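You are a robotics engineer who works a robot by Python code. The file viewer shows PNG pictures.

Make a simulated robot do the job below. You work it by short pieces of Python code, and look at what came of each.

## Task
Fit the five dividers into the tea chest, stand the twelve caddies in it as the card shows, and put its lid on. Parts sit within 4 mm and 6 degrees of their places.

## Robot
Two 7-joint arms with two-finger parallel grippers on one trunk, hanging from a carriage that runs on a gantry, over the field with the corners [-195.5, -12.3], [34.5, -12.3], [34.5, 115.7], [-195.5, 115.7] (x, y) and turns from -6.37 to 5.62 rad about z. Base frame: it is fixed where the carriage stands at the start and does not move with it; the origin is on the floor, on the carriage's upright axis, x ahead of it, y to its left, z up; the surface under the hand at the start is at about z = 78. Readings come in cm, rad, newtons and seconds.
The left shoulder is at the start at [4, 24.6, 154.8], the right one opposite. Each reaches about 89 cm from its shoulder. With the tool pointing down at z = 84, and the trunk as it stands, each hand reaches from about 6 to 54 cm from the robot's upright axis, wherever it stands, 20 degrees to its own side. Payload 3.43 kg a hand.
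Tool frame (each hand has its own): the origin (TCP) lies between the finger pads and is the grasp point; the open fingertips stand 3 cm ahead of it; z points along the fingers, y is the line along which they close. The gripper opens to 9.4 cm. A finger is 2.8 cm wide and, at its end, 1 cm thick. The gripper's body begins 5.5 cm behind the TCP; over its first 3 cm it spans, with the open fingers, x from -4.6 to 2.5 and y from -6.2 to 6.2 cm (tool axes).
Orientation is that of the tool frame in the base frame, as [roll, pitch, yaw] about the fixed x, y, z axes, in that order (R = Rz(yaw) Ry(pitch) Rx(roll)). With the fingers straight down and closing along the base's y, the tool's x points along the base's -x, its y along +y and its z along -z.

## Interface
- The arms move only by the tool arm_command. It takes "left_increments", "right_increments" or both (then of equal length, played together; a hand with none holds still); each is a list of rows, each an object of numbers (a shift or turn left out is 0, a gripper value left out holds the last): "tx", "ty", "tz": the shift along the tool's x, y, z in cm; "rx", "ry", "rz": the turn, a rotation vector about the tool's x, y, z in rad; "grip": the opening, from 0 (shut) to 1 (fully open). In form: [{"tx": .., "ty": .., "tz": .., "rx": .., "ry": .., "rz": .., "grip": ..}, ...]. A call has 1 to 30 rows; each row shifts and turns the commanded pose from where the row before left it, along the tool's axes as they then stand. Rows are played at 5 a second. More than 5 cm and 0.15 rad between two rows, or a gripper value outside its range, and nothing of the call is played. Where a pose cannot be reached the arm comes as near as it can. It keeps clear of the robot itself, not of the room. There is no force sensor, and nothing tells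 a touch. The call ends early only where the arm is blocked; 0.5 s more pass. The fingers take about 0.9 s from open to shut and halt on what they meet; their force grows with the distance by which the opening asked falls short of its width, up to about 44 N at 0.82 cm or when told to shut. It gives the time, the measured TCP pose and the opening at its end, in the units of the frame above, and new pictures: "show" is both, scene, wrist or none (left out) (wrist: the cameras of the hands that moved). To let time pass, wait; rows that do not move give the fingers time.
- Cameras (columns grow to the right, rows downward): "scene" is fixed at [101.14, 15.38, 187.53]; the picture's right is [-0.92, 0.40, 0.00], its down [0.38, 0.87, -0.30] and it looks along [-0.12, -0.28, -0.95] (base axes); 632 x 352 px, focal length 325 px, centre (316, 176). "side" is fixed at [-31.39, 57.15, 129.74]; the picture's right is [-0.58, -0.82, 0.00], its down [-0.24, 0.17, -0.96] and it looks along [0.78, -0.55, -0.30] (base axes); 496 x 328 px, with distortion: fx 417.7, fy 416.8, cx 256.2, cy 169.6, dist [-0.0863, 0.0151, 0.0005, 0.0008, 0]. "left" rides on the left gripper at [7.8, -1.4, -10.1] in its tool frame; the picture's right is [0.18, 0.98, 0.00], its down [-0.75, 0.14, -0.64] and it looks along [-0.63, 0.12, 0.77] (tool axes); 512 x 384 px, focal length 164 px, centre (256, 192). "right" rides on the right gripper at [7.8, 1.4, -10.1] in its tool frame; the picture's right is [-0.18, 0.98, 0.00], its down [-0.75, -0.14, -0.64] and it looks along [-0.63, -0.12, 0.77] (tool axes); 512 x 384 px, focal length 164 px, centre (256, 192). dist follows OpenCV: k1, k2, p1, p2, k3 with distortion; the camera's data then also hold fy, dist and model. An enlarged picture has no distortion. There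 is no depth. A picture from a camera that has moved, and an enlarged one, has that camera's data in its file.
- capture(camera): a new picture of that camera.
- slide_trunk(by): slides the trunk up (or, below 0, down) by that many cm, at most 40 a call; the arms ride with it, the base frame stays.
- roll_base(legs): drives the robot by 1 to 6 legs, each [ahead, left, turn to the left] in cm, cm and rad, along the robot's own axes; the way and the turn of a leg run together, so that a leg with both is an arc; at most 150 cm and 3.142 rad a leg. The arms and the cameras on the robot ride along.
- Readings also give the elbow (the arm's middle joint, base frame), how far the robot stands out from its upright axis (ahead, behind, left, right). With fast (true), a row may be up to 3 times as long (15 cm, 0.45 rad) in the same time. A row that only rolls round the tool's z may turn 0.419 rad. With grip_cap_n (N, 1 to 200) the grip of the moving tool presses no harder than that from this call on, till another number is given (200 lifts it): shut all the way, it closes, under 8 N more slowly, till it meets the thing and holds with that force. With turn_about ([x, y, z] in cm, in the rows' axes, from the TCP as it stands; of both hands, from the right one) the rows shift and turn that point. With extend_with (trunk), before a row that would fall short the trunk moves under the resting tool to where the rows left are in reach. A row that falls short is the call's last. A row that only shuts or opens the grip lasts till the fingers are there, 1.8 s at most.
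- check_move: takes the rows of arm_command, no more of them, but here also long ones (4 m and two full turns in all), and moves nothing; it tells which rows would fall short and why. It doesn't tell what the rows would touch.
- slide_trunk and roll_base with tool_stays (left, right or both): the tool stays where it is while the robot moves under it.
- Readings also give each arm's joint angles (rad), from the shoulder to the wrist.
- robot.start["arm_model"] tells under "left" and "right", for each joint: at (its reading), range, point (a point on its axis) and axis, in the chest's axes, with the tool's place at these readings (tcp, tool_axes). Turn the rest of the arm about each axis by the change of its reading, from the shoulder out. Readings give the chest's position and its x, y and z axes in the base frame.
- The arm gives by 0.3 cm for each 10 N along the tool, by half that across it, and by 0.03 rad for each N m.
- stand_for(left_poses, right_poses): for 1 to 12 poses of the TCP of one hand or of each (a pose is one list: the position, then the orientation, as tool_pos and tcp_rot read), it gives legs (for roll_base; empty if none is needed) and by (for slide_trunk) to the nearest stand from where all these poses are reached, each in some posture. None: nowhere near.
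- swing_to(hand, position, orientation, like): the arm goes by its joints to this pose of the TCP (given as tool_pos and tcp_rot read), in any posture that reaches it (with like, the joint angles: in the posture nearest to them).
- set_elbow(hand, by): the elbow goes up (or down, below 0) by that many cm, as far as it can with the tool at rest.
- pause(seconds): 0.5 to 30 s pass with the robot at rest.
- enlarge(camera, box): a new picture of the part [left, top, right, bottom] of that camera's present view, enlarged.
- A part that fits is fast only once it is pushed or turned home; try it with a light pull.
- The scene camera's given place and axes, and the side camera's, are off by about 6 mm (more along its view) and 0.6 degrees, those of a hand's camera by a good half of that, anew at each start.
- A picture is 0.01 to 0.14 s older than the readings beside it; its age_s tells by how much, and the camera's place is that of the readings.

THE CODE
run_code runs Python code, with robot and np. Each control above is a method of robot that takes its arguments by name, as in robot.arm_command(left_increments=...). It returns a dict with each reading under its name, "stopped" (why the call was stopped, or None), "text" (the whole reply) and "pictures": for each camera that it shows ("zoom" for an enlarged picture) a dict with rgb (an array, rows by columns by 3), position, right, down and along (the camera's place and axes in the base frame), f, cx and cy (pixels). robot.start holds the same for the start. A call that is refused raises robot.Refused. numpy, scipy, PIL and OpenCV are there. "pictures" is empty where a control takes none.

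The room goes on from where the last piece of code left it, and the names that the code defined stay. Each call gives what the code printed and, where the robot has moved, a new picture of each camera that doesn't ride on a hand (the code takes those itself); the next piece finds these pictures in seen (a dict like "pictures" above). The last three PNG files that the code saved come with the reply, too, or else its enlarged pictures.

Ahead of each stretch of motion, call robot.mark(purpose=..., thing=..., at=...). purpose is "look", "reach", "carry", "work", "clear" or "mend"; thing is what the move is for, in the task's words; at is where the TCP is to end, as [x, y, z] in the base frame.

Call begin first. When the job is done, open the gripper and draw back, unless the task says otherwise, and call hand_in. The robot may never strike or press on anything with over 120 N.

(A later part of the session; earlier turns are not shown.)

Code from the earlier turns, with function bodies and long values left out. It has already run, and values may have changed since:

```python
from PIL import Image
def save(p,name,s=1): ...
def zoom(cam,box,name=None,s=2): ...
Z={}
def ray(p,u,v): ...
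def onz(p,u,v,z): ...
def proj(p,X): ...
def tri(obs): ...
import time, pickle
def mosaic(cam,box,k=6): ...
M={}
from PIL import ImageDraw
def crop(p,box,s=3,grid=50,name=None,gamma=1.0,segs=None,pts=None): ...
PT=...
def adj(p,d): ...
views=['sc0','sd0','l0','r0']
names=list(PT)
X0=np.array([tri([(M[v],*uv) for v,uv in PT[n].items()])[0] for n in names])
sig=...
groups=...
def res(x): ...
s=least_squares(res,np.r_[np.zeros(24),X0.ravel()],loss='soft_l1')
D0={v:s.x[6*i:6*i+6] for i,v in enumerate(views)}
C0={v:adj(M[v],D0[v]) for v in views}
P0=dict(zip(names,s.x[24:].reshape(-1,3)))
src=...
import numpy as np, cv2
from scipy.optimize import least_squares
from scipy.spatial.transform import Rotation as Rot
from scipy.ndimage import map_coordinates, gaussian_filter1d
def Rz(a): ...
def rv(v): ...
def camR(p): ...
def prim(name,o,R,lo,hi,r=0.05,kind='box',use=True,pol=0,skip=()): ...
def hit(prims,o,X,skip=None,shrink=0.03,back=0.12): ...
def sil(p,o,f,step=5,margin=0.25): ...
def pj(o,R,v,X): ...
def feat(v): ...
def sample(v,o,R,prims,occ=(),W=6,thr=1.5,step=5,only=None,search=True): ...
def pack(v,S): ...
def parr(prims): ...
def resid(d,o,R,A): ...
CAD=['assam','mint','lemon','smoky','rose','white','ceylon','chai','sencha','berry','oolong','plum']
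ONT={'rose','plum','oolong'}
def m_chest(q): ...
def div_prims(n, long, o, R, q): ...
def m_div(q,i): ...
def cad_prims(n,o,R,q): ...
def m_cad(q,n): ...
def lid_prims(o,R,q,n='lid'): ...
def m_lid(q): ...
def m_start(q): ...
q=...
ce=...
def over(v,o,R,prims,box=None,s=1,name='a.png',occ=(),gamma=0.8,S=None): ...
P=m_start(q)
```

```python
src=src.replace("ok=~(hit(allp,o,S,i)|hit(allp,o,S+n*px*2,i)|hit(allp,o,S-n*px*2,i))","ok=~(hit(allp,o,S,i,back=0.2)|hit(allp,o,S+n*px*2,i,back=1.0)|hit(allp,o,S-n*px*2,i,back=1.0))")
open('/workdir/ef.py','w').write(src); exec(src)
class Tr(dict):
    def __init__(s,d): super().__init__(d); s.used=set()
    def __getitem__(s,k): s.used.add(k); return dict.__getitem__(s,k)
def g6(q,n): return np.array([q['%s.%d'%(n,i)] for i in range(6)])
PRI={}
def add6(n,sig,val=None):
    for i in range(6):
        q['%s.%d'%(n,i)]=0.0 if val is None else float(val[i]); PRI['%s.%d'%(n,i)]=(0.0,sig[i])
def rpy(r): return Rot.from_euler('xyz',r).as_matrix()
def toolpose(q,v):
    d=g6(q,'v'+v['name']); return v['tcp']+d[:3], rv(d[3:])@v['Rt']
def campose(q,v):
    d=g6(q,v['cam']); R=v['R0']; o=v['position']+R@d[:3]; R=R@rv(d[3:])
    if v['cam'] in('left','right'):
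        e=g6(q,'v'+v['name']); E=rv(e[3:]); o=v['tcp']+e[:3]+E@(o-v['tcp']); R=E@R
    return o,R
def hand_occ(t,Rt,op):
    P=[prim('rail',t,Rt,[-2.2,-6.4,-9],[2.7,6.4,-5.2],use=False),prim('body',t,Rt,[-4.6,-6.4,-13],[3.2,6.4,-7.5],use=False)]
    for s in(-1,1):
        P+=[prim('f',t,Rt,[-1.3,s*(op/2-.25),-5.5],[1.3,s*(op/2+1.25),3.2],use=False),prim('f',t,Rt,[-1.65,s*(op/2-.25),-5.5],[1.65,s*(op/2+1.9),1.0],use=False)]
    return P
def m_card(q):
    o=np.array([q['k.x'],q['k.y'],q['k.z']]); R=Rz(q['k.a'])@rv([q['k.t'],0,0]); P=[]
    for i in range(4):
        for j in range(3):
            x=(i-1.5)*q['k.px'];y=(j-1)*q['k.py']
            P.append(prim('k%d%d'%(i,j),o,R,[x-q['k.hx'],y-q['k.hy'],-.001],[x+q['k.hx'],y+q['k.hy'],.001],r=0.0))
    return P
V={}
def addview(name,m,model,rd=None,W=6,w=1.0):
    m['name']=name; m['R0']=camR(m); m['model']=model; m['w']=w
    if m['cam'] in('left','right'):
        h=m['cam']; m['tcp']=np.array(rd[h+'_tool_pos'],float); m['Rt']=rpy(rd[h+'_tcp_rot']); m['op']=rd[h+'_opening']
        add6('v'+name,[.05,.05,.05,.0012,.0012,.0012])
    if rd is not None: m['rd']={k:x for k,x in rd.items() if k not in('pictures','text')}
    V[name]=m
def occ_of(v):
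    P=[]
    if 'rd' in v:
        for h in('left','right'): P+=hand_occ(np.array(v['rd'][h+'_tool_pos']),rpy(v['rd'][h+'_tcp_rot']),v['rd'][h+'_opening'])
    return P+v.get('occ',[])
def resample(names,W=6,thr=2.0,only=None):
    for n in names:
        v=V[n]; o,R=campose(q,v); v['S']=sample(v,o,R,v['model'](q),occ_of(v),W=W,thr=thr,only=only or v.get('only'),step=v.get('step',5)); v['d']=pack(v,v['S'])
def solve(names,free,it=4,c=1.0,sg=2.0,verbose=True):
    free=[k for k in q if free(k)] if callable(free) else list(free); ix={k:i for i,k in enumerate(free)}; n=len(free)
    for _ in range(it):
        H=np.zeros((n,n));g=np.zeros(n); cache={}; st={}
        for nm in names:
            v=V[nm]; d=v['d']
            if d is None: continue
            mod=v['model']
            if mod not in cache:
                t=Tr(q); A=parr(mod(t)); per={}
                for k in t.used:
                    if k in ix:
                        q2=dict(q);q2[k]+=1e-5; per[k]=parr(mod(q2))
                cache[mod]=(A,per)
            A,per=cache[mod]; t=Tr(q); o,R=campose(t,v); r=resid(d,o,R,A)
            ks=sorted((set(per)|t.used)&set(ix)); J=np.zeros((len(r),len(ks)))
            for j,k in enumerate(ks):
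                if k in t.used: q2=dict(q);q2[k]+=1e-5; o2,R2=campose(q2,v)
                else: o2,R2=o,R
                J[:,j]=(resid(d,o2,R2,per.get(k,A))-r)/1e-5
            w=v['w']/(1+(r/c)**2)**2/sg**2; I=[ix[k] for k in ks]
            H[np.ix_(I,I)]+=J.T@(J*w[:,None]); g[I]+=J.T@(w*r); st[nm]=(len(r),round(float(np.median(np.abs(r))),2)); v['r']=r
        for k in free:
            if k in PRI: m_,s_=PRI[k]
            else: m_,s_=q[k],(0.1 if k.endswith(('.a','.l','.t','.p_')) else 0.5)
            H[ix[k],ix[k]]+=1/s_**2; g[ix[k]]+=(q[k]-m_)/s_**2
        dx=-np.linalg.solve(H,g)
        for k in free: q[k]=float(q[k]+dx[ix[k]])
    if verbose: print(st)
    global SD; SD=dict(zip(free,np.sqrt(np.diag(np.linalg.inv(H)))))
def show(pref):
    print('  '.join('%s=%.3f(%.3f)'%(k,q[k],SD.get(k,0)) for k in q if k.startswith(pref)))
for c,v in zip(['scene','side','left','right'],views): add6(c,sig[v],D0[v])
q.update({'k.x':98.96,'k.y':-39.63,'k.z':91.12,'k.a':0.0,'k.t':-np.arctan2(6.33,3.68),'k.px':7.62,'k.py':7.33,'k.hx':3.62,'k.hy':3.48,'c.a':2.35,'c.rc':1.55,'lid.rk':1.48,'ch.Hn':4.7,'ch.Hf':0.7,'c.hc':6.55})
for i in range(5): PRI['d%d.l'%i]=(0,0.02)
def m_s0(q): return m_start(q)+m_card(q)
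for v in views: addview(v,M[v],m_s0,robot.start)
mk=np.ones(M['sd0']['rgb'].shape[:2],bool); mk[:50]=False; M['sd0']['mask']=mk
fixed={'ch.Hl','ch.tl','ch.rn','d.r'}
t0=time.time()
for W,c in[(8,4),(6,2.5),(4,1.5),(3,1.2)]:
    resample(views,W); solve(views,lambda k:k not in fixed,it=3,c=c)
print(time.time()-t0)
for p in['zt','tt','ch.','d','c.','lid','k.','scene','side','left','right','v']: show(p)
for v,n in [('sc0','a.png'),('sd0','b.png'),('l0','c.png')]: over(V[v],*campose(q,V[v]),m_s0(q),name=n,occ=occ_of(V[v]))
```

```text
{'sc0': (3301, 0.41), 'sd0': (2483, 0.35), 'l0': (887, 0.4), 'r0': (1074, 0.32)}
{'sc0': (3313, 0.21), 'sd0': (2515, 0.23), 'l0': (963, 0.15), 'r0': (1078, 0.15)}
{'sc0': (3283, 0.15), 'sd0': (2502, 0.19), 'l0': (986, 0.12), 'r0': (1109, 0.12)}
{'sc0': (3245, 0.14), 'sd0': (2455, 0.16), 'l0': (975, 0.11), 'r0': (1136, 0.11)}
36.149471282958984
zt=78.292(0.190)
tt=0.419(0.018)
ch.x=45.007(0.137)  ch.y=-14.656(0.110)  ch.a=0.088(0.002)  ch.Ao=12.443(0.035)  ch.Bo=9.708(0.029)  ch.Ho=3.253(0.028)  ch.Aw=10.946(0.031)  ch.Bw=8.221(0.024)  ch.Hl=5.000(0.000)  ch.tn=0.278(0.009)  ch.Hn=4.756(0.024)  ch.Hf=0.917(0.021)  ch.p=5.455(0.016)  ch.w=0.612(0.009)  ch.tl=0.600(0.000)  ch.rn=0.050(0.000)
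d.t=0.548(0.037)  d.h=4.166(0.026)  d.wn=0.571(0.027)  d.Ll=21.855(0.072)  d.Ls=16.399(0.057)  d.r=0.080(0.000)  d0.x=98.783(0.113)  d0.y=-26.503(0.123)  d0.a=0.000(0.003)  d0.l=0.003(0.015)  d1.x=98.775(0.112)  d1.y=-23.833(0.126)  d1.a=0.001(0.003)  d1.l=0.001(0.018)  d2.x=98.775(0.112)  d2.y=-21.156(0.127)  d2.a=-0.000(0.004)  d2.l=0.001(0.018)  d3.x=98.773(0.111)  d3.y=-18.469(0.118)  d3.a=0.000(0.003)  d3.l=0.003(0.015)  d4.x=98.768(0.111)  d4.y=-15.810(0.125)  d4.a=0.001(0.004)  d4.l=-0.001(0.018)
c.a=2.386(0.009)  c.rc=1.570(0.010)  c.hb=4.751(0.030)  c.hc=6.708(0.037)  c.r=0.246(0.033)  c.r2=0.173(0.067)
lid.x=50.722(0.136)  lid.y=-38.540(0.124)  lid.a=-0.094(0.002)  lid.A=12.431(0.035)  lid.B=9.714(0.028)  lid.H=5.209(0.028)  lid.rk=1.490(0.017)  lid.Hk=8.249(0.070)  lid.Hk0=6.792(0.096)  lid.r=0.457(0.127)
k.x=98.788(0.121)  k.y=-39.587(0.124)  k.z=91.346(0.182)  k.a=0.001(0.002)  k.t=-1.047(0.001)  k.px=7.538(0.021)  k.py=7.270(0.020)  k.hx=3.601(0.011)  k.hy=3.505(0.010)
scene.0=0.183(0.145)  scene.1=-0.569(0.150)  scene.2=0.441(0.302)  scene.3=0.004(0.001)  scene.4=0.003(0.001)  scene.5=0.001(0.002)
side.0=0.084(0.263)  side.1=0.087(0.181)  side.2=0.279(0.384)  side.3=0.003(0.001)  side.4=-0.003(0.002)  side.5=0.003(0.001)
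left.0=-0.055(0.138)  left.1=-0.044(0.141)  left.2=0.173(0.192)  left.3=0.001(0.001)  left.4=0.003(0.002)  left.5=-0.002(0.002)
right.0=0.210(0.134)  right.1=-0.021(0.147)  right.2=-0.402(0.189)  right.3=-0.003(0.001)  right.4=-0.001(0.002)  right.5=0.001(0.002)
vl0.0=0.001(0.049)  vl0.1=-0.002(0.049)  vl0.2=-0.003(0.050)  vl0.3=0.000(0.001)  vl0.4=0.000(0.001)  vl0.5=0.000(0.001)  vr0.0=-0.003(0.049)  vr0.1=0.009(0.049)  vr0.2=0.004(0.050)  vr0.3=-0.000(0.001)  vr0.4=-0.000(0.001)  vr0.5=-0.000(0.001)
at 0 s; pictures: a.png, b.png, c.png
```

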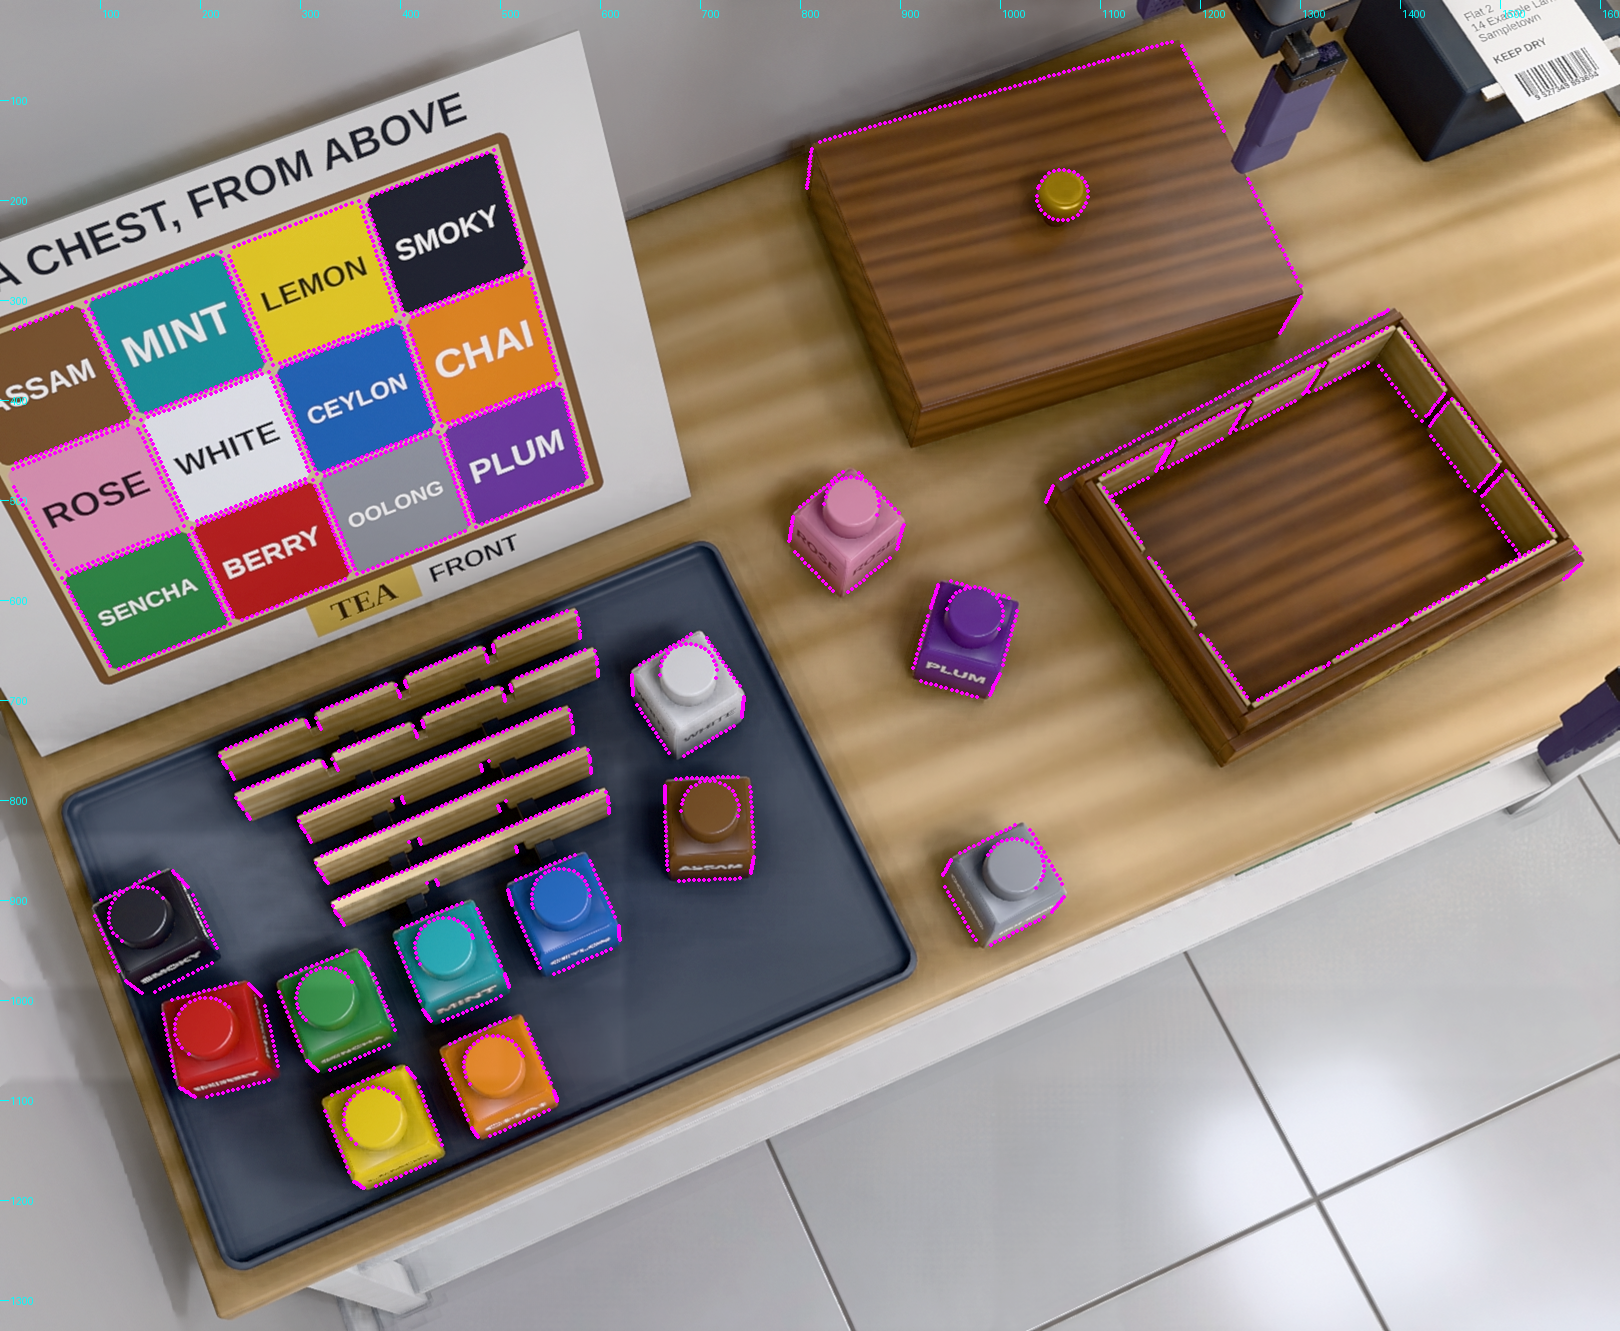

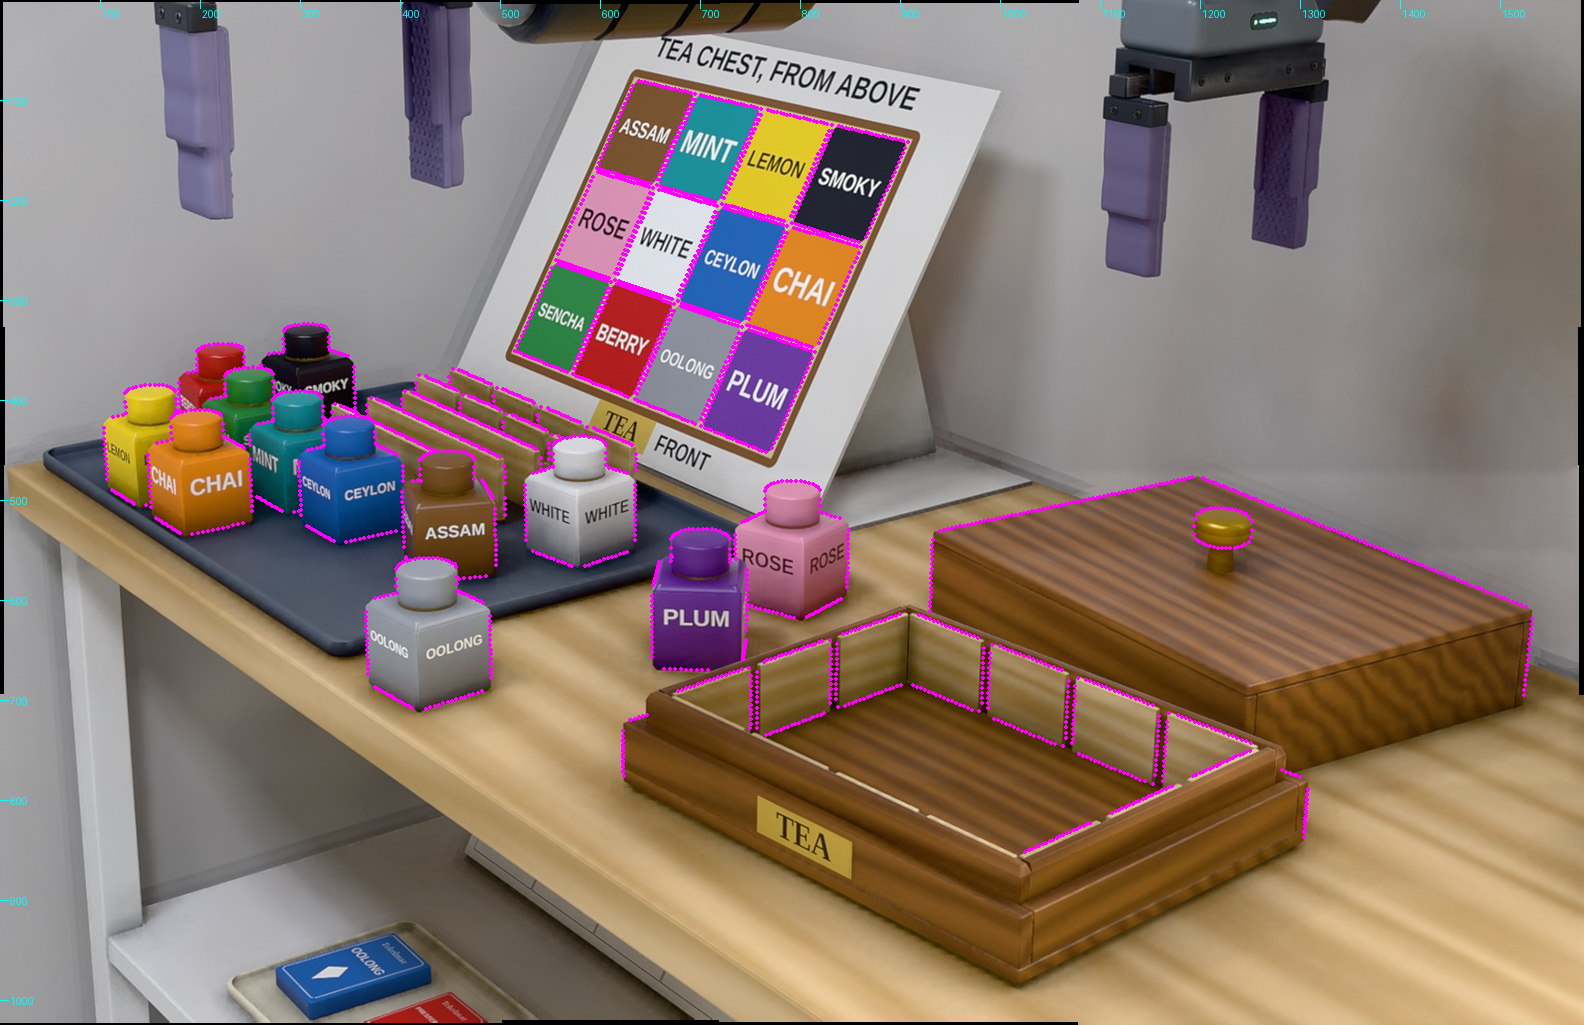

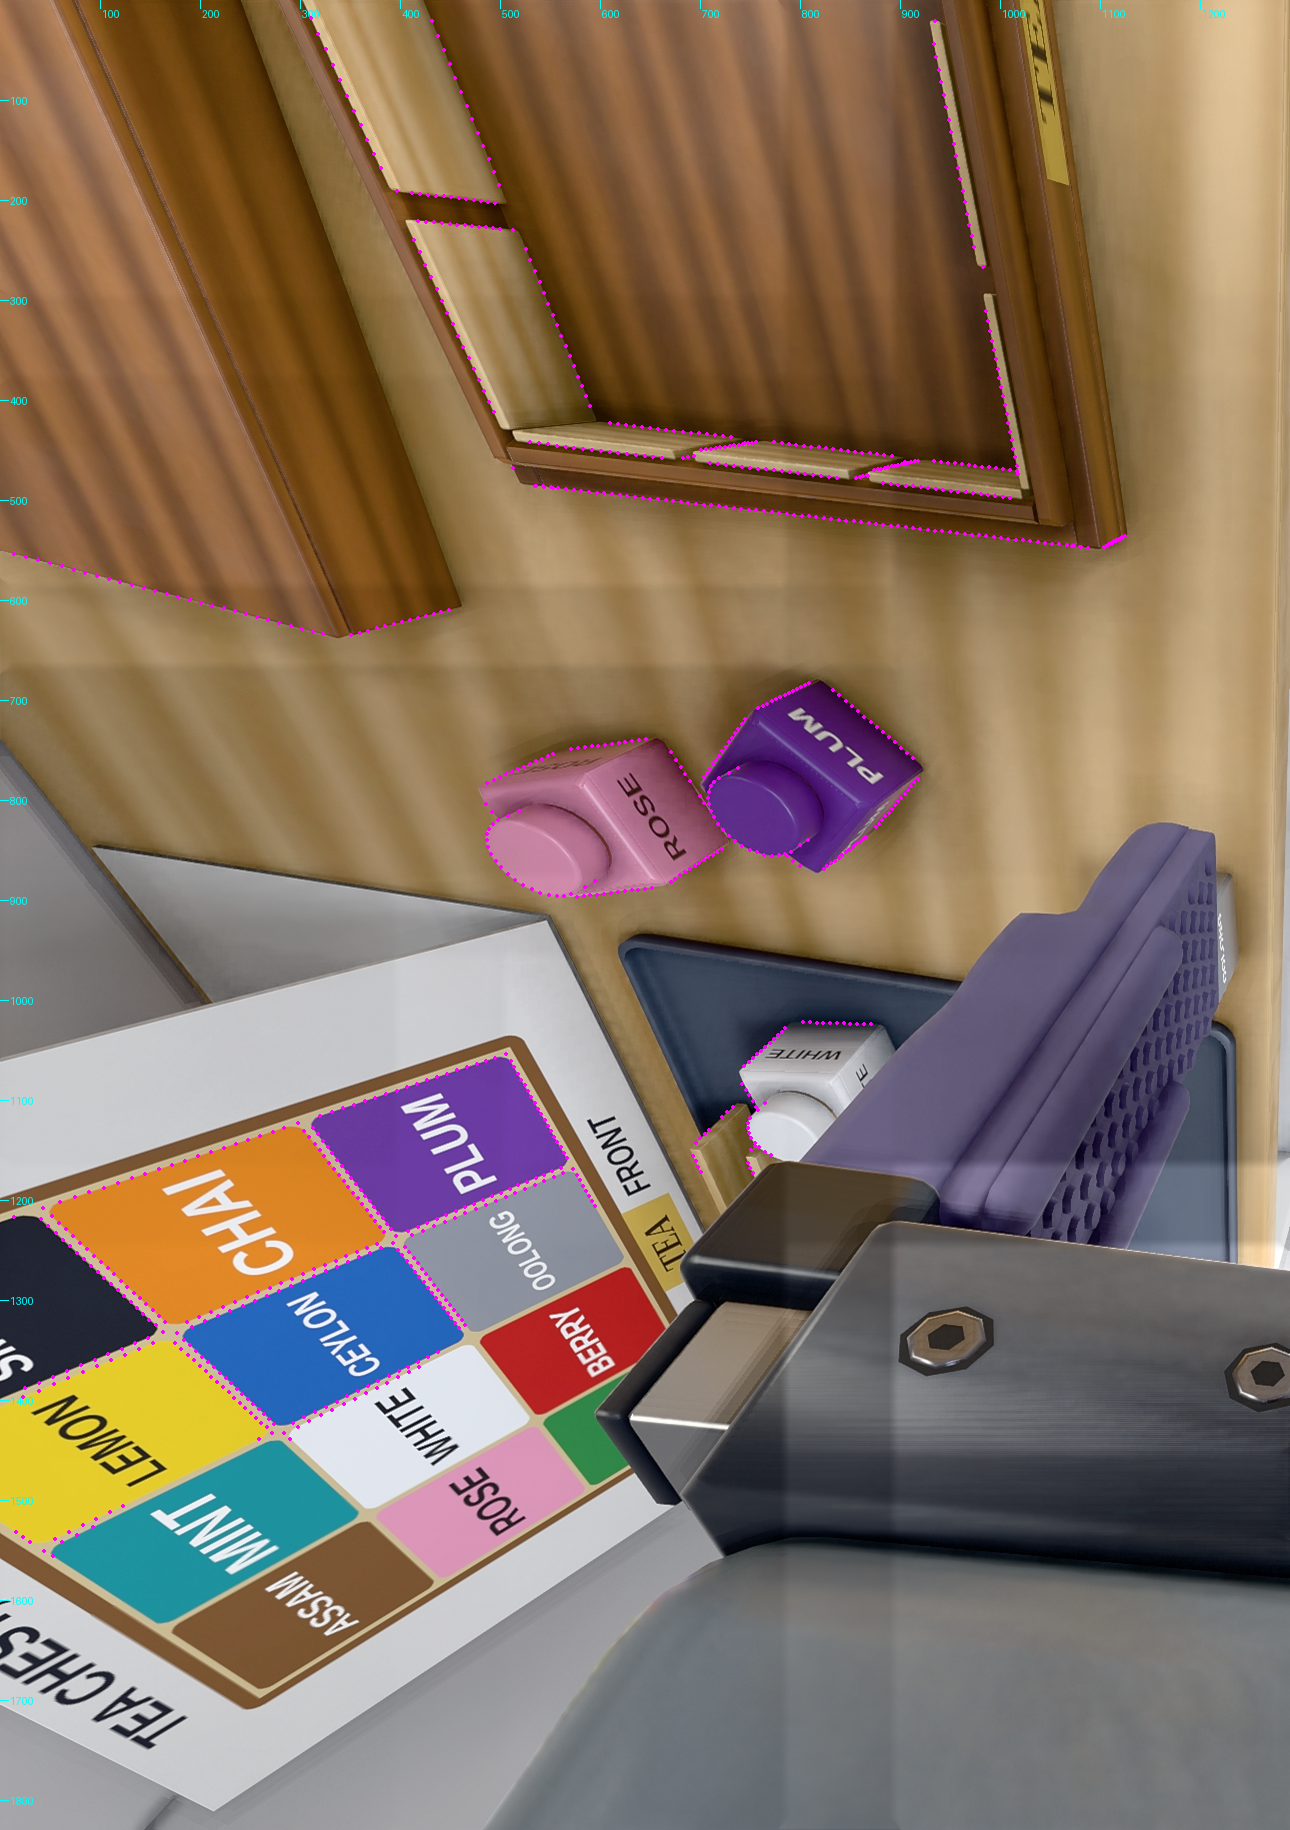

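```python
for n in CAD: print(n,round(q[n+'.x'],2),round(q[n+'.y'],2),round(np.degrees(q[n+'.a']),2),round(np.degrees(SD[n+'.a']),2))
AM=robot.start['arm_model']
def fk(h,th):
    a=AM[h]; R=np.eye(3); t=np.zeros(3); pts=[]; axs=[]
    for i in range(7):
        p=np.array(a['point'][i]); ax=np.array(a['axis'][i]); ax=ax/np.linalg.norm(ax)
        pts.append(R@p+t); axs.append(R@ax)
        E=rv(ax*(th[i]-a['at'][i])); t=t+R@(p-E@p); R=R@E
    return R@np.array(a['tcp'])+t, R@np.array(a['tool_axes']).T, np.array(pts), np.array(axs)
def down(yaw):
    # tool x points along base direction yaw
    c,s=np.cos(yaw),np.sin(yaw); return np.array([[c,s,0],[s,-c,0],[0,0,-1.]])
def ik(h,p,R,th0=None,w=0.02):
    a=AM[h]; rg=np.array(a['range']); th0=np.array(a['at'] if th0 is None else th0); mid=np.array([0.4,0.4,0,1.3,0,-1.2,0]); ww=np.array([.5,1,1,.3,1.5,.5,.1])
    def f(th):
        t,Rr,_,_=fk(h,th); return np.r_[t-p,20*Rot.from_matrix(R.T@Rr).as_rotvec(),w*ww*(th-mid)]
    s=least_squares(f,np.clip(th0,rg[:,0]+.06,rg[:,1]-.06),bounds=(rg[:,0]+.05,rg[:,1]-.05))
    return s.x,np.linalg.norm(s.fun[:6])
def cell(i,j):
    # i column on the card from the left (seen from the front), j row from the back
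    return np.array([q['ch.x'],q['ch.y']])+Rz(q['ch.a'])[:2,:2]@np.array([(1.5-i)*q['ch.p'],(j-1)*q['ch.p']])
T={'smoky':([116.7,-18.8,86.5],180),'smokyUp':([116.7,-18.8,95],180),'berry':([115.4,-11.6,86.5],168),'d0':([97,-26.5,84],180),'lemon':([109,-3.5,87],180),'ool':([72,-2.3,86],95),
'cFR':([*cell(3,2),87],95),'cFRup':([*cell(3,2),96],95),'cFL':([*cell(0,2),87],95),'cBR':([*cell(3,0),87],95),'long':([43,-12,85],185),'longUp':([43,-12,92],185),'lid':([50.7,-38.5,87],85)}
for bx,by,hd,dz in[(34.5,12,-90,24),(34.5,16,-90,28),(34.5,10,-80,24)]:
    print(bx,by,hd,dz)
    Rb=Rz(np.radians(hd))
    for n,(p,y) in T.items():
        th,e=ik('left',Rb.T@(np.array(p)-[bx,by,154.75-dz]),Rb.T@down(np.radians(y)))
        print('  ',n,th.round(2),round(e,2),(Rb@fk('left',th)[2][3]+[bx,by,154.75-dz]).round(0))
poses=[list(p)+list(Rot.from_matrix(down(np.radians(y))).as_euler('xyz')) for n,(p,y) in list(T.items())[:12]]
r=robot.stand_for(left_poses=[[float(x) for x in p] for p in poses]); print({k:v for k,v in r.items() if k!='pictures'})
```

```text
assam 85.98 -11.94 -21.46 0.49
mint 102.13 -10.63 0.17 0.6
lemon 108.87 -3.66 -0.19 0.64
smoky 116.56 -18.85 4.09 0.81
rose 70.85 -25.59 17.54 0.38
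white 83.79 -19.77 8.74 0.76
ceylon 95.39 -10.64 0.36 0.57
chai 102.13 -3.67 0.09 0.57
sencha 108.89 -10.63 -0.12 0.62
berry 115.33 -11.69 -8.55 0.76
oolong 72.07 -2.35 3.46 0.6
plum 67.41 -16.55 -40.93 0.35
34.5 12 -90 24
   smoky [ 0.46  0.75  0.95  0.65  0.06 -1.51  0.39] 0.0 [ 84.  -4. 111.]
   smokyUp [ 0.45  0.75  0.93  0.9   0.11 -1.75  0.35] 0.0 [ 84.  -4. 111.]
   berry [ 0.26  0.62  1.13  0.98  0.1  -1.64  0.04] 0.0 [ 81.   0. 106.]
   d0 [ 0.25  0.27  0.77  1.36  0.1  -1.73  0.67] 0.0 [ 70.  -2. 100.]
   lemon [ 0.07  0.37  1.28  1.43  0.16 -1.81  0.11] 0.0 [ 74.   5. 100.]
   ool [-0.63 -0.35  0.53  2.42  0.4  -1.72 -0.93] 0.0 [ 49.  25. 103.]
   cFR [-0.22  0.18 -0.82  2.17 -0.12 -1.9   1.04] 0.0 [63. 13. 97.]
   cFRup [-0.19  0.23 -0.88  2.4   0.   -1.96  0.99] 3.42 [65. 12. 97.]
   cFL [-0.63  0.23 -0.3   2.43  0.   -1.77  0.46] 0.0 [ 66.  25. 102.]
   cBR [-0.06  0.02 -0.62  1.98 -0.06 -1.92  0.76] 0.0 [58.  8. 97.]
   long [-0.33  0.22 -0.61  2.21 -0.07 -1.82  2.37] 0.0 [65. 16. 98.]
   longUp [-0.3   0.23 -0.64  2.38  0.   -1.96  2.34] 1.12 [65. 15. 98.]
   lid [ 0.26 -0.04 -0.18  1.6   0.01 -1.86  0.09] 0.0 [57. -4. 99.]
34.5 16 -90 28
   smoky [ 0.58  0.79  0.82  0.61  0.06 -1.55  0.44] 0.0 [ 85.  -2. 109.]
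   smokyUp [ 0.58  0.8   0.8   0.83  0.1  -1.78  0.41] 0.0 [ 85.  -2. 110.]
   berry [ 0.33  0.66  1.03  0.98  0.11 -1.71  0.1 ] 0.0 [ 82.   2. 104.]
   d0 [ 0.34  0.33  0.69  1.33  0.1  -1.8   0.72] 0.0 [72. -1. 98.]
   lemon [ 0.11  0.42  1.19  1.46  0.16 -1.9   0.19] 0.0 [76.  8. 97.]
   ool [-0.65  0.02  0.31  2.46  0.64 -1.91 -0.77] 0.0 [61. 30. 98.]
   cFR [-0.14  0.14 -0.79  2.2   0.   -1.96  0.89] 1.19 [62. 14. 93.]
   cFRup [-0.15  0.16 -0.79  2.42  0.   -1.96  0.89] 5.57 [62. 15. 93.]
   cFL [-0.47  0.16 -0.28  2.44  0.03 -1.95  0.39] 0.0 [64. 24. 95.]
   cBR [ 0.03 -0.02 -0.59  1.97  0.   -1.96  0.67] 1.13 [57.  8. 93.]
   long [-0.22  0.14 -0.58  2.22 -0.   -1.96  2.25] 0.04 [62. 17. 93.]
   longUp [-0.25  0.16 -0.57  2.4   0.   -1.96  2.25] 3.41 [63. 18. 93.]
   lid [ 0.4  -0.06 -0.16  1.51  0.01 -1.91  0.07] 0.0 [57. -4. 97.]
34.5 10 -80 24
   smoky [ 0.66  0.68  0.68  0.56  0.02 -1.47  0.45] 0.0 [ 85.  -3. 112.]
   smokyUp [ 0.63  0.66  0.69  0.85  0.08 -1.72  0.41] 0.0 [ 84.  -3. 112.]
   berry [ 0.41  0.57  0.89  0.94  0.08 -1.63  0.1 ] 0.0 [ 82.   1. 107.]
   d0 [ 0.34  0.24  0.56  1.3   0.07 -1.71  0.72] 0.0 [ 71.  -1. 101.]
   lemon [ 0.16  0.35  1.05  1.42  0.14 -1.81  0.17] 0.0 [ 75.   7. 101.]
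   ool [-0.62 -0.25  0.4   2.4   0.21 -1.74 -0.76] 0.0 [ 49.  26. 102.]
   cFR [-0.17  0.15 -0.94  2.13 -0.15 -1.91  1.  ] 0.0 [61. 15. 97.]
   cFRup [-0.13  0.21 -1.01  2.35  0.   -1.96  0.94] 3.57 [63. 14. 97.]
   cFL [-0.52  0.25 -0.43  2.38 -0.04 -1.81  0.44] 0.0 [ 64.  25. 101.]
   cBR [-0.02 -0.02 -0.76  1.91 -0.08 -1.91  0.75] 0.0 [57.  8. 97.]
   long [-0.26  0.2  -0.73  2.16 -0.1  -1.83  2.34] 0.0 [63. 17. 98.]
   longUp [-0.22  0.23 -0.78  2.33  0.   -1.96  2.29] 1.37 [64. 16. 98.]
   lid [ 0.31 -0.11 -0.33  1.5  -0.02 -1.83  0.1 ] 0.0 [ 57.  -3. 100.]
{'stopped': None, 'text': 'legs: [[34.5, 0.0, 0.0], [0.0, 0.0, -1.571]]\nby: -20.0', 'legs': [[34.5, 0.0, 0.0], [0.0, 0.0, -1.571]], 'by': -20.0}
at 0 s; pictures: scene, side
```

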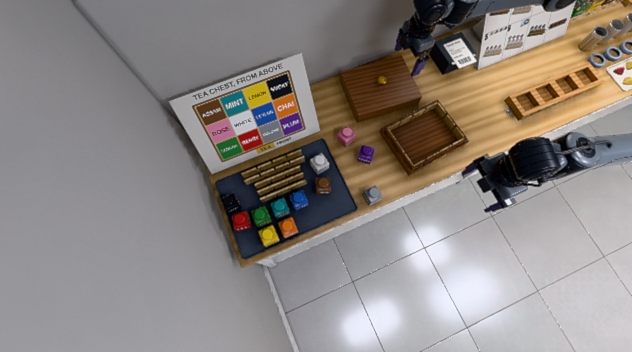

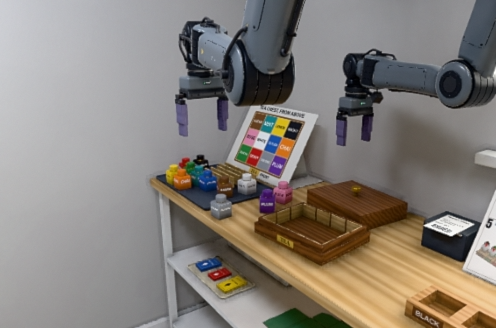

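```python
T={'smoky':([116.6,-18.85,86.6],139),'smokyUp':([116.6,-18.85,93],139),'berry':([115.3,-11.7,86.6],139),'d0':([97,-26.5,84],180),'ool':([72,-2.3,86],95),'oolUp':([72,-2.3,93],95),
'cFR':([*cell(3,2),87],95),'cFRup':([*cell(3,2),94],95),'cFLup':([*cell(0,2),94],95),'cBRup':([*cell(3,0),94],95),'longUp':([43,-12,91],185),'lid':([50.7,-38.5,87],85),'lidup':([45,-14.7,94],95)}
def marg(th):
    rg=np.array(AM['left']['range']); m=np.minimum(th-rg[:,0],rg[:,1]-th); m[3]=min(th[3]-0.35,rg[3,1]-th[3]); return m.min(),int(m.argmin())
t0=time.time(); out=[]
for by in(0,5,10,15):
  for hd in(-75,-90,-105):
    for dz in(14,17,20,23):
        Rb=Rz(np.radians(hd)); ms=[]
        for n,(p,y) in T.items():
            if n not in('smoky','berry','oolUp','cFRup','cFLup','cBRup','lid'): continue
            th,e=ik('left',Rb.T@(np.array(p)-[34.5,by,154.75-dz]),Rb.T@down(np.radians(y)),th0=[0,.3,0,1.5,0,-1.6,0]); m=marg(th)
            ms.append((round(m[0]-e*.1,2),n,m[1]))
        out.append((sorted(ms)[:3],by,hd,dz))
out.sort(key=lambda o:-o[0][0][0])
for o in out[:14]: print(o)
print(time.time()-t0)
```

```text
([(np.float64(0.01), 'cFLup', 3), (np.float64(0.05), 'oolUp', 1), (np.float64(0.09), 'cBRup', 5)], 0, -75, 17)
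([(np.float64(-0.03), 'cBRup', 5), (np.float64(-0.03), 'cFLup', 3), (np.float64(-0.0), 'cFRup', 5)], 5, -75, 20)
([(np.float64(-0.05), 'oolUp', 1), (np.float64(0.05), 'cFLup', 3), (np.float64(0.2), 'cBRup', 5)], 0, -90, 14)
([(np.float64(-0.05), 'cFLup', 3), (np.float64(0.05), 'oolUp', 1), (np.float64(0.1), 'cBRup', 5)], 5, -90, 17)
([(np.float64(-0.12), 'cFLup', 3), (np.float64(-0.03), 'cBRup', 5), (np.float64(-0.03), 'oolUp', 4)], 10, -90, 20)
([(np.float64(-0.13), 'cFLup', 3), (np.float64(-0.0), 'smoky', 3), (np.float64(0.05), 'oolUp', 1)], 10, -105, 17)
([(np.float64(-0.17), 'cBRup', 5), (np.float64(-0.16), 'cFRup', 5), (np.float64(-0.12), 'cFLup', 3)], 15, -90, 23)
([(np.float64(-0.17), 'cFLup', 3), (np.float64(-0.09), 'smoky', 3), (np.float64(-0.02), 'cBRup', 5)], 15, -105, 20)
([(np.float64(-0.18), 'cFLup', 3), (np.float64(0.04), 'oolUp', 1), (np.float64(0.12), 'cBRup', 5)], 0, -90, 17)
([(np.float64(-0.18), 'smoky', 3), (np.float64(-0.17), 'cFRup', 5), (np.float64(-0.16), 'cBRup', 5)], 10, -75, 23)
([(np.float64(-0.18), 'smoky', 3), (np.float64(0.05), 'cFLup', 3), (np.float64(0.05), 'oolUp', 1)], 10, -90, 17)
([(np.float64(-0.19), 'smoky', 3), (np.float64(0.05), 'oolUp', 1), (np.float64(0.09), 'cFLup', 3)], 0, -75, 14)
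([(np.float64(-0.2), 'smoky', 3), (np.float64(0.05), 'oolUp', 1), (np.float64(0.07), 'cFLup', 3)], 5, -90, 14)
([(np.float64(-0.2), 'oolUp', 1), (np.float64(-0.17), 'smoky', 3), (np.float64(0.04), 'cFLup', 3)], 5, -105, 14)
91.82260942459106
at 0 s; pictures: none, as the robot has not moved
```

```python
def camd(v):
    o,R=campose(q,v); d=dict(position=o,right=R[:,0],down=R[:,1],along=R[:,2],f=v['f'],cx=v['cx'],cy=v['cy']); return d
def camd_pic(p,cam):
    R=camR(p); d=g6(q,cam); o=np.array(p['position'])+R@d[:3]; R=R@rv(d[3:]); r=dict(p); r.update(position=o,right=R[:,0],down=R[:,1],along=R[:,2]); return r
cs=camd(V['sc0'])
print('back edge',onz(cs,630,218,78.3),onz(cs,1220,5,78.3),'front',onz(cs,225,1315,78.3),onz(cs,1490,760,78.3))
zs=camd_pic(Z['sr'],'scene')
for n,(u,v,z) in dict(card0=(430,377,78.3),card1=(898,190,78.3),rack0=(597,520,82.5),rack1=(1030,337,82.5),rack2=(678,632,82.5),tube=(1095,170,92),printer=(345,175,85),printer2=(270,340,85)).items(): print(n,onz(zs,u/2,v/2,z))
def pose(rd,h='left'): return np.array(rd[h+'_tool_pos'],float),rpy(rd[h+'_tcp_rot'])
def plan(p0,R0,wps,v=4.2,w=0.13,ease=(3,4),blend=4.0,n=None):
    # wps: list of (position, rotation); corners are rounded; returns the poses row by row
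    Ps=[np.array(p0,float)]+[np.array(a,float) for a,_ in wps]; Rs=[R0]+[b for _,b in wps]
    rel=[np.zeros(3)]
    for i in range(1,len(Rs)): rel.append(rel[-1]+Rot.from_matrix(Rs[i]@Rs[i-1].T).as_rotvec())
    X=np.c_[np.array(Ps),np.array(rel)]
    pts=[X[0]]
    for i in range(1,len(X)-1):
        la=np.linalg.norm(X[i,:3]-X[i-1,:3])+1e-6; lb=np.linalg.norm(X[i+1,:3]-X[i,:3])+1e-6
        b=blend[i-1] if hasattr(blend,'__len__') else blend
        a=X[i]+(X[i-1]-X[i])*min(b/la,0.5); c=X[i]+(X[i+1]-X[i])*min(b/lb,0.5)
        for t in np.linspace(0,1,12): pts.append((1-t)**2*a+2*t*(1-t)*X[i]+t*t*c)
    pts=np.array(pts+[X[-1]]); D=np.diff(pts,axis=0)
    s=np.r_[0,np.cumsum(np.maximum(np.linalg.norm(D[:,:3],axis=1)/v,np.linalg.norm(D[:,3:],axis=1)/w)+1e-9)]
    def prof(n):
        k=np.arange(n)+.5; return np.minimum(1,np.minimum(k/max(ease[0],1e-6),(n-k)/max(ease[1],1e-6)))
    if n is None:
        n=1
        while prof(n).sum()<s[-1]: n+=1
    u=np.cumsum(prof(n)); u=u/u[-1]*s[-1]
    Y=np.stack([np.interp(u,s,pts[:,j]) for j in range(6)],1)
    fix=Rot.from_matrix(Rs[-1]@(rv(Y[-1,3:])@R0).T).as_rotvec()
    return [(y[:3],rv(fix*uu/u[-1])@rv(y[3:])@R0) for y,uu in zip(Y,u)]
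def rows_of(p0,R0,poses,grip=None):
    rows=[];p,R=np.array(p0,float),R0
    for i,(a,B) in enumerate(poses):
        t=R.T@(a-p); r=Rot.from_matrix(R.T@B).as_rotvec()
        d=dict(tx=t[0],ty=t[1],tz=t[2],rx=r[0],ry=r[1],rz=r[2]); d={k:round(float(x),5) for k,x in d.items()}
        if grip is not None and i in grip: d['grip']=float(grip[i])
        rows.append(d); p,R=a,B
    return rows
cur={k:v for k,v in robot.start.items() if k not in('pictures','arm_model')}
HD=np.radians(-80); BASE=np.array([34.5,12.5,0]); Rb=Rz(HD)
pl,Rl=pose(cur,'left'); pr,Rr=pose(cur,'right')
hov=np.array([96.8,-23.83,96+16]); tl_=Rb.T@(hov-BASE); print(tl_)
PL=plan(pl,Rl,[(np.array([55,36,112.1]),down(np.radians(222))),(tl_,Rb.T@down(np.pi))],blend=20)
Rpark=rv([0,-0.35,0])@down(np.radians(165))
PR=plan(pr,Rr,[(np.array([33,-39,119.]),Rpark)],n=len(PL))
rowsL=rows_of(pl,Rl,PL,{2:1.6/9.43}); rowsR=rows_of(pr,Rr,PR)
print(len(PL),Rpark[:,2], Rb@np.array([33,-39,0])+BASE)
th,e=ik('right',np.array([33,-39,119-154.75]),Rpark); print(th,e,Rb@fk('right',th)[2][3]+BASE+[0,0,138.75])
print(robot.check_move(left_increments=rowsL,right_increments=rowsR)['text'])
```

```text
back edge [ 73.429 -52.184  78.3  ] [ 30.466 -51.441  78.3  ] front [120.581   1.712  78.3  ] [41.682  2.009 78.3  ]
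card0 [ 10.043 -31.75   78.3  ]
card1 [-31.553 -31.706  78.3  ]
rack0 [  9.31  -15.624  82.5  ]
rack1 [-27.191 -15.742  82.5  ]
rack2 [ 9.206 -6.287 82.5  ]
tube [-27.983 -21.918  92.   ]
printer [ 11.996 -45.766  85.   ]
printer2 [ 24.105 -35.871  85.   ]
[ 46.596  55.045 112.   ]
15 [ 0.343  0.    -0.939] [  1.823 -26.771   0.   ]
[-0.148 -0.253  0.55   2.371  0.25  -1.827 -0.577] 3.895626504743213e-05 [ 17.337   7.724 105.51 ]
right hand would fall short: row 7, 8, 9, 10, 11, 12, 13, 14 (row 7: the arm would meet the robot's body; short by 1.8 cm and 0.035 rad; another posture of the arm reaches the last pose; with extend_with the robot looks for a place from which the rows are in reach)
at 0 s; pictures: scene, side
```

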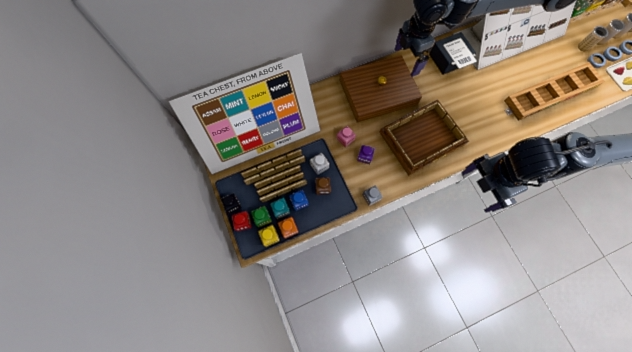

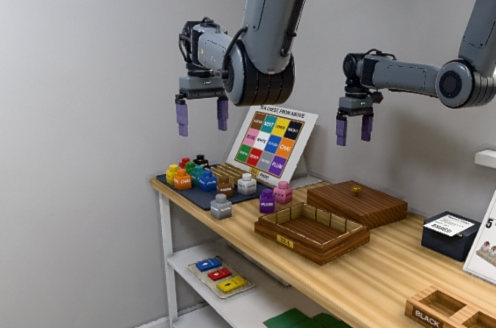

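```python
def chk(rows,h='left'):
    return robot.check_move(**{h+'_increments':rows})['text']
for pos,tilt,yaw in[([34,-30,118],.35,180),([36,-33,118],.35,180),([33,-24,118],.3,180),([38,-30,119],.45,180),([30,-28,115],.2,180)]:
    Rp=rv([0,-tilt,0])@down(np.radians(yaw)); PR=plan(pr,Rr,[(np.array(pos,float),Rp)],n=15)
    print(pos,tilt,chk(rows_of(pr,Rr,PR),'right'))
def sim(base,hd,dz,seq):
    Rb=Rz(np.radians(hd)); B=np.array([base[0],base[1],-dz])
    ps=[(np.array([55,36,112.1]),down(np.radians(222)))]+[(Rb.T@(np.array(p,float)-B),Rb.T@down(np.radians(y))) for p,y in seq]
    return chk(rows_of(pl,Rl,ps))
S1=[([96.8,-23.8,96],180),([96.8,-23.8,84],180),([96.8,-23.8,93],180),([70,-18,93],183),([43,-12,92],185),([43,-12,85],185),([43,-12,92],185),([70,-18,93],183),([98.8,-21,92],180),([98.8,-21,84],180),([98.8,-21,93],180),([70,-18,93],135),([50.4,-14,92],95),([50.4,-14,85],95)]
S2=[([96.8,-23.8,96],180),([72,-2.3,93],138),([72,-2.3,86.3],138),([72,-2.3,94],138),([60,-12,94],110),([*cell(2,2),94],95),([*cell(2,2),87],95),([*cell(2,2),94],95),([*cell(0,2),94],95),([*cell(0,2),87],95),([*cell(0,2),94],95),([*cell(3,2),94],95),([*cell(3,2),87],95),([*cell(3,2),94],95),([*cell(3,0),94],95),([50.7,-38.5,93],85),([50.7,-38.5,87],85)]
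S3=[([96.8,-23.8,96],180),([109,-10.6,95],135),([109,-10.6,86.7],135),([109,-3.7,86.7],135),([115.3,-11.7,95],135),([115.3,-11.7,90],135),([115.3,-11.7,86.7],135),([116.6,-18.9,102],135),([116.6,-18.9,98],135),([116.6,-18.9,94],135),([116.6,-18.9,90],135),([116.6,-18.9,86.7],135)]
for cfg in[((34.5,12.5),-80,16),((34.5,9),-70,16),((34.5,16),-90,16)]:
    print(cfg)
    for S in(S1,S2,S3): print('   ',sim(*cfg,S))
```

```text
[34, -30, 118] 0.35 every row is in reach
[36, -33, 118] 0.35 every row is in reach
[33, -24, 118] 0.3 right hand would fall short: row 6, 7, 8, 9, 10, 11, 12, 13, 14 (row 6: the arm would meet the robot's body; short by 0.9 cm and 0.017 rad; another posture of the arm reaches the last pose; with extend_with the robot looks for a place from which the rows are in reach)
[38, -30, 119] 0.45 every row is in reach
[30, -28, 115] 0.2 right hand would fall short: row 5, 6, 7, 8, 9, 10, 11, 12, 13, 14 (row 5: the arm would meet the robot's body; short by 0.6 cm and 0.0 rad; another posture of the arm reaches the last pose; with extend_with the robot looks for a place from which the rows are in reach)
((34.5, 12.5), -80, 16)
    every row is in reach
    left hand would fall short: row 3, 4 (row 3: the arm would meet the robot's body; short by 2.2 cm and 0.052 rad; another posture of the arm reaches the last pose; with extend_with the robot looks for a place from which the rows are in reach)
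    left hand would fall short: row 12, 13 (row 12: the arm is stretched; short by 3.7 cm and 0.0 rad; the last pose is in reach with the trunk moved by -10.0 cm; with extend_with the robot looks for a place from which the rows are in reach)
((34.5, 9), -70, 16)
    every row is in reach
    left hand would fall short: row 17, 18 (row 17: the arm would meet the robot's body; short by 9.7 cm and 0.07 rad; another posture of the arm reaches the last pose; with extend_with the robot looks for a place from which the rows are in reach)
    left hand would fall short: row 11, 12, 13 (row 11: the arm is stretched; short by 1.6 cm and 0.0 rad; the last pose is in reach with the trunk moved by -10.0 cm; with extend_with the robot looks for a place from which the rows are in reach)
((34.5, 16), -90, 16)
    every row is in reach
    left hand would fall short: row 3, 4, 5, 6, 7, 8, 9, 10, 11, 12, 13, 14, 15, 16 (row 3: the arm would meet the robot's body; short by 8.9 cm and 0.192 rad; another posture of the arm reaches the last pose; with extend_with the robot looks for a place from which the rows are in reach)
    left hand would fall short: row 12, 13 (row 12: the arm is stretched; short by 3.0 cm and 0.0 rad; the last pose is in reach with the trunk moved by -10.0 cm; with extend_with the robot looks for a place from which the rows are in reach)
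at 0 s; pictures: scene, side
```

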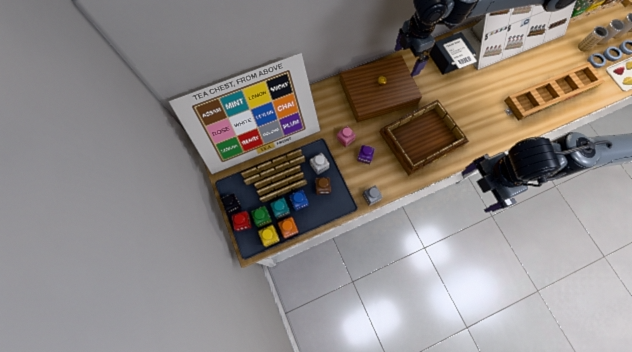

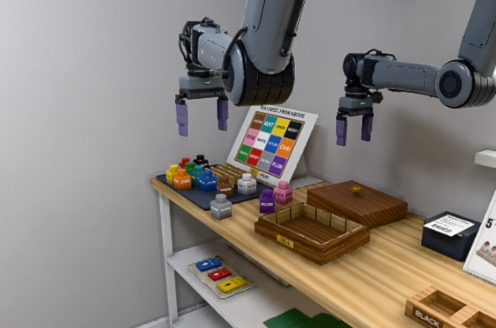

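```python
import re
S2=[([96.8,-23.8,96],180),([72,-2.3,93],93),([72,-2.3,86.3],93),([72,-2.3,94],93),([60,-12,94],95),([*cell(2,2),94],95),([*cell(2,2),87],95),([*cell(2,2),94],95),([67.4,-16.5,93],139),([67.4,-16.5,86.3],139),([67.4,-16.5,94],139),([*cell(3,2),94],95),([*cell(3,2),87],95),([*cell(3,2),94],95),([*cell(3,0),94],95),([*cell(3,0),87],95),([*cell(0,2),94],95),([*cell(0,2),87],95),([*cell(0,2),94],95)]
S4=[([96.8,-23.8,96],180),([70,-20,94],130),([*cell(0,2),94],95),([50.7,-38.5,93],85),([50.7,-38.5,87],85),([50.7,-38.5,95],85),([45,-14.7,96],95),([45,-14.7,90],95)]
def short(t):
    if 'every row' in t: return 'ok'
    m=re.search(r'short: row ([\d, ]+)\(row \d+: (.*?); short by ([\d.]+)',t); return (m.group(1),m.group(2)[-12:],m.group(3)) if m else t
t0=time.time()
for y0,hd,dz in[(12,-76,16),(14,-76,16),(14,-80,16),(16,-80,16),(16,-76,19),(18,-80,19),(14,-76,13),(16,-84,16)]:
    print(y0,hd,dz,[short(sim((34.5,y0),hd,dz,S)) for S in(S1,S2,S4)])
print(time.time()-t0)
```

```text
12 -76 16 ['ok', ('3, 4, 5, 6, 7, 16 ', "robot's body", '20.0'), 'ok']
14 -76 16 ['ok', ('3, 4, 5, 6, 7, 8, 9, 10, 16 ', "robot's body", '17.9'), 'ok']
14 -80 16 ['ok', ('3, 4, 5, 6, 7, 8, 9, 10 ', "robot's body", '19.0'), 'ok']
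16 -80 16 ['ok', ('3, 4, 5, 6, 7, 8, 16 ', "robot's body", '18.0'), 'ok']
16 -76 19 ['ok', ('3, 4, 5, 6, 7, 8, 9, 10, 16, 18, 20 ', "robot's body", '19.7'), ('4, 5, 8, 9 ', "robot's body", '11.4')]
18 -80 19 ['ok', ('3, 4, 5, 6, 7, 8, 9, 10, 16, 18, 20 ', "robot's body", '19.6'), ('4, 5, 8, 9 ', "robot's body", '11.3')]
14 -76 13 ['ok', ('3, 4, 5, 6, 7, 8, 9, 10, 16 ', "robot's body", '14.7'), 'ok']
16 -84 16 ['ok', ('3, 4, 5, 6, 7, 8, 9, 10 ', "robot's body", '19.0'), 'ok']
69.77317833900452
at 0 s; pictures: scene, side
```

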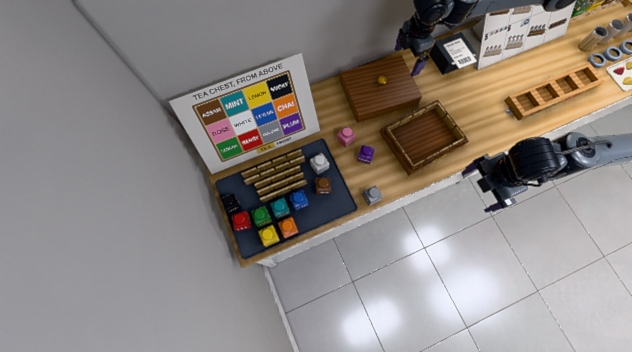

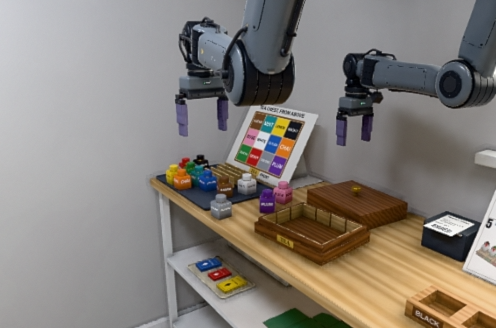

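```python
for yaw in(180,225,270,120):
    R_=down(np.radians(yaw))
    print(yaw,chk(rows_of(pl,Rl,[(pl+[0,0,k],R_) for k in(0,2,4,6,8,10,12)])))
for y in(93,138,183,228,48):
    print(y,short(sim((34.5,14),-80,16,[([96.8,-23.8,96],180),([96.8,-23.8,96],y),([85,-18,93],y),([78,-8,93],y),([72,-2.3,93],y),([72,-2.3,86.3],y),([72,-2.3,94],y)])))
for y in(95,185,5):
    print('from chest',y,short(sim((34.5,14),-80,16,[([96.8,-23.8,96],180),([70,-20,93],y),([45,-14,93],y),([60,-8,93],y),([72,-2.3,92],y),([72,-2.3,86.3],y),([72,-2.3,93],y),([60,-8,94],y),([*cell(2,2),94],y)])))
```

```text
180 left hand would fall short: row 5, 6, 7 (row 5: the arm would meet the robot's body; short by 1.0 cm and 0.0 rad; another posture of the arm reaches the last pose; with extend_with the robot looks for a place from which the rows are in reach)
225 left hand would fall short: row 6, 7 (row 6: joint 6 at its end (1 is at the shoulder); short by 2.0 cm and 0.0 rad; another posture of the arm reaches the last pose; with extend_with the robot looks for a place from which the rows are in reach)
270 left hand would fall short: row 6, 7 (row 6: joint 6 at its end (1 is at the shoulder); short by 2.1 cm and 0.0 rad; another posture of the arm reaches the last pose; with extend_with the robot looks for a place from which the rows are in reach)
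120 left hand would fall short: row 1, 2, 3, 4, 5, 6, 7 (row 1: the arm would meet the robot's body; short by 0.0 cm and 0.611 rad; another posture of the arm reaches the last pose; with extend_with the robot looks for a place from which the rows are in reach)
93 ('3, 4, 5, 6, 7, 8 ', "robot's body", '0.0')
138 ('5, 6, 7, 8 ', "robot's body", '4.0')
183 ok
228 ok
48 ('3, 4, 5, 6, 7, 8 ', "robot's body", '0.0')
from chest 95 ('3, 4, 5, 6, 7, 8, 9, 10 ', "robot's body", '10.7')
from chest 185 ok
from chest 5 ('3, 4, 5, 6, 7, 8, 9, 10 ', "robot's body", '19.4')
at 0 s; pictures: scene, side
```

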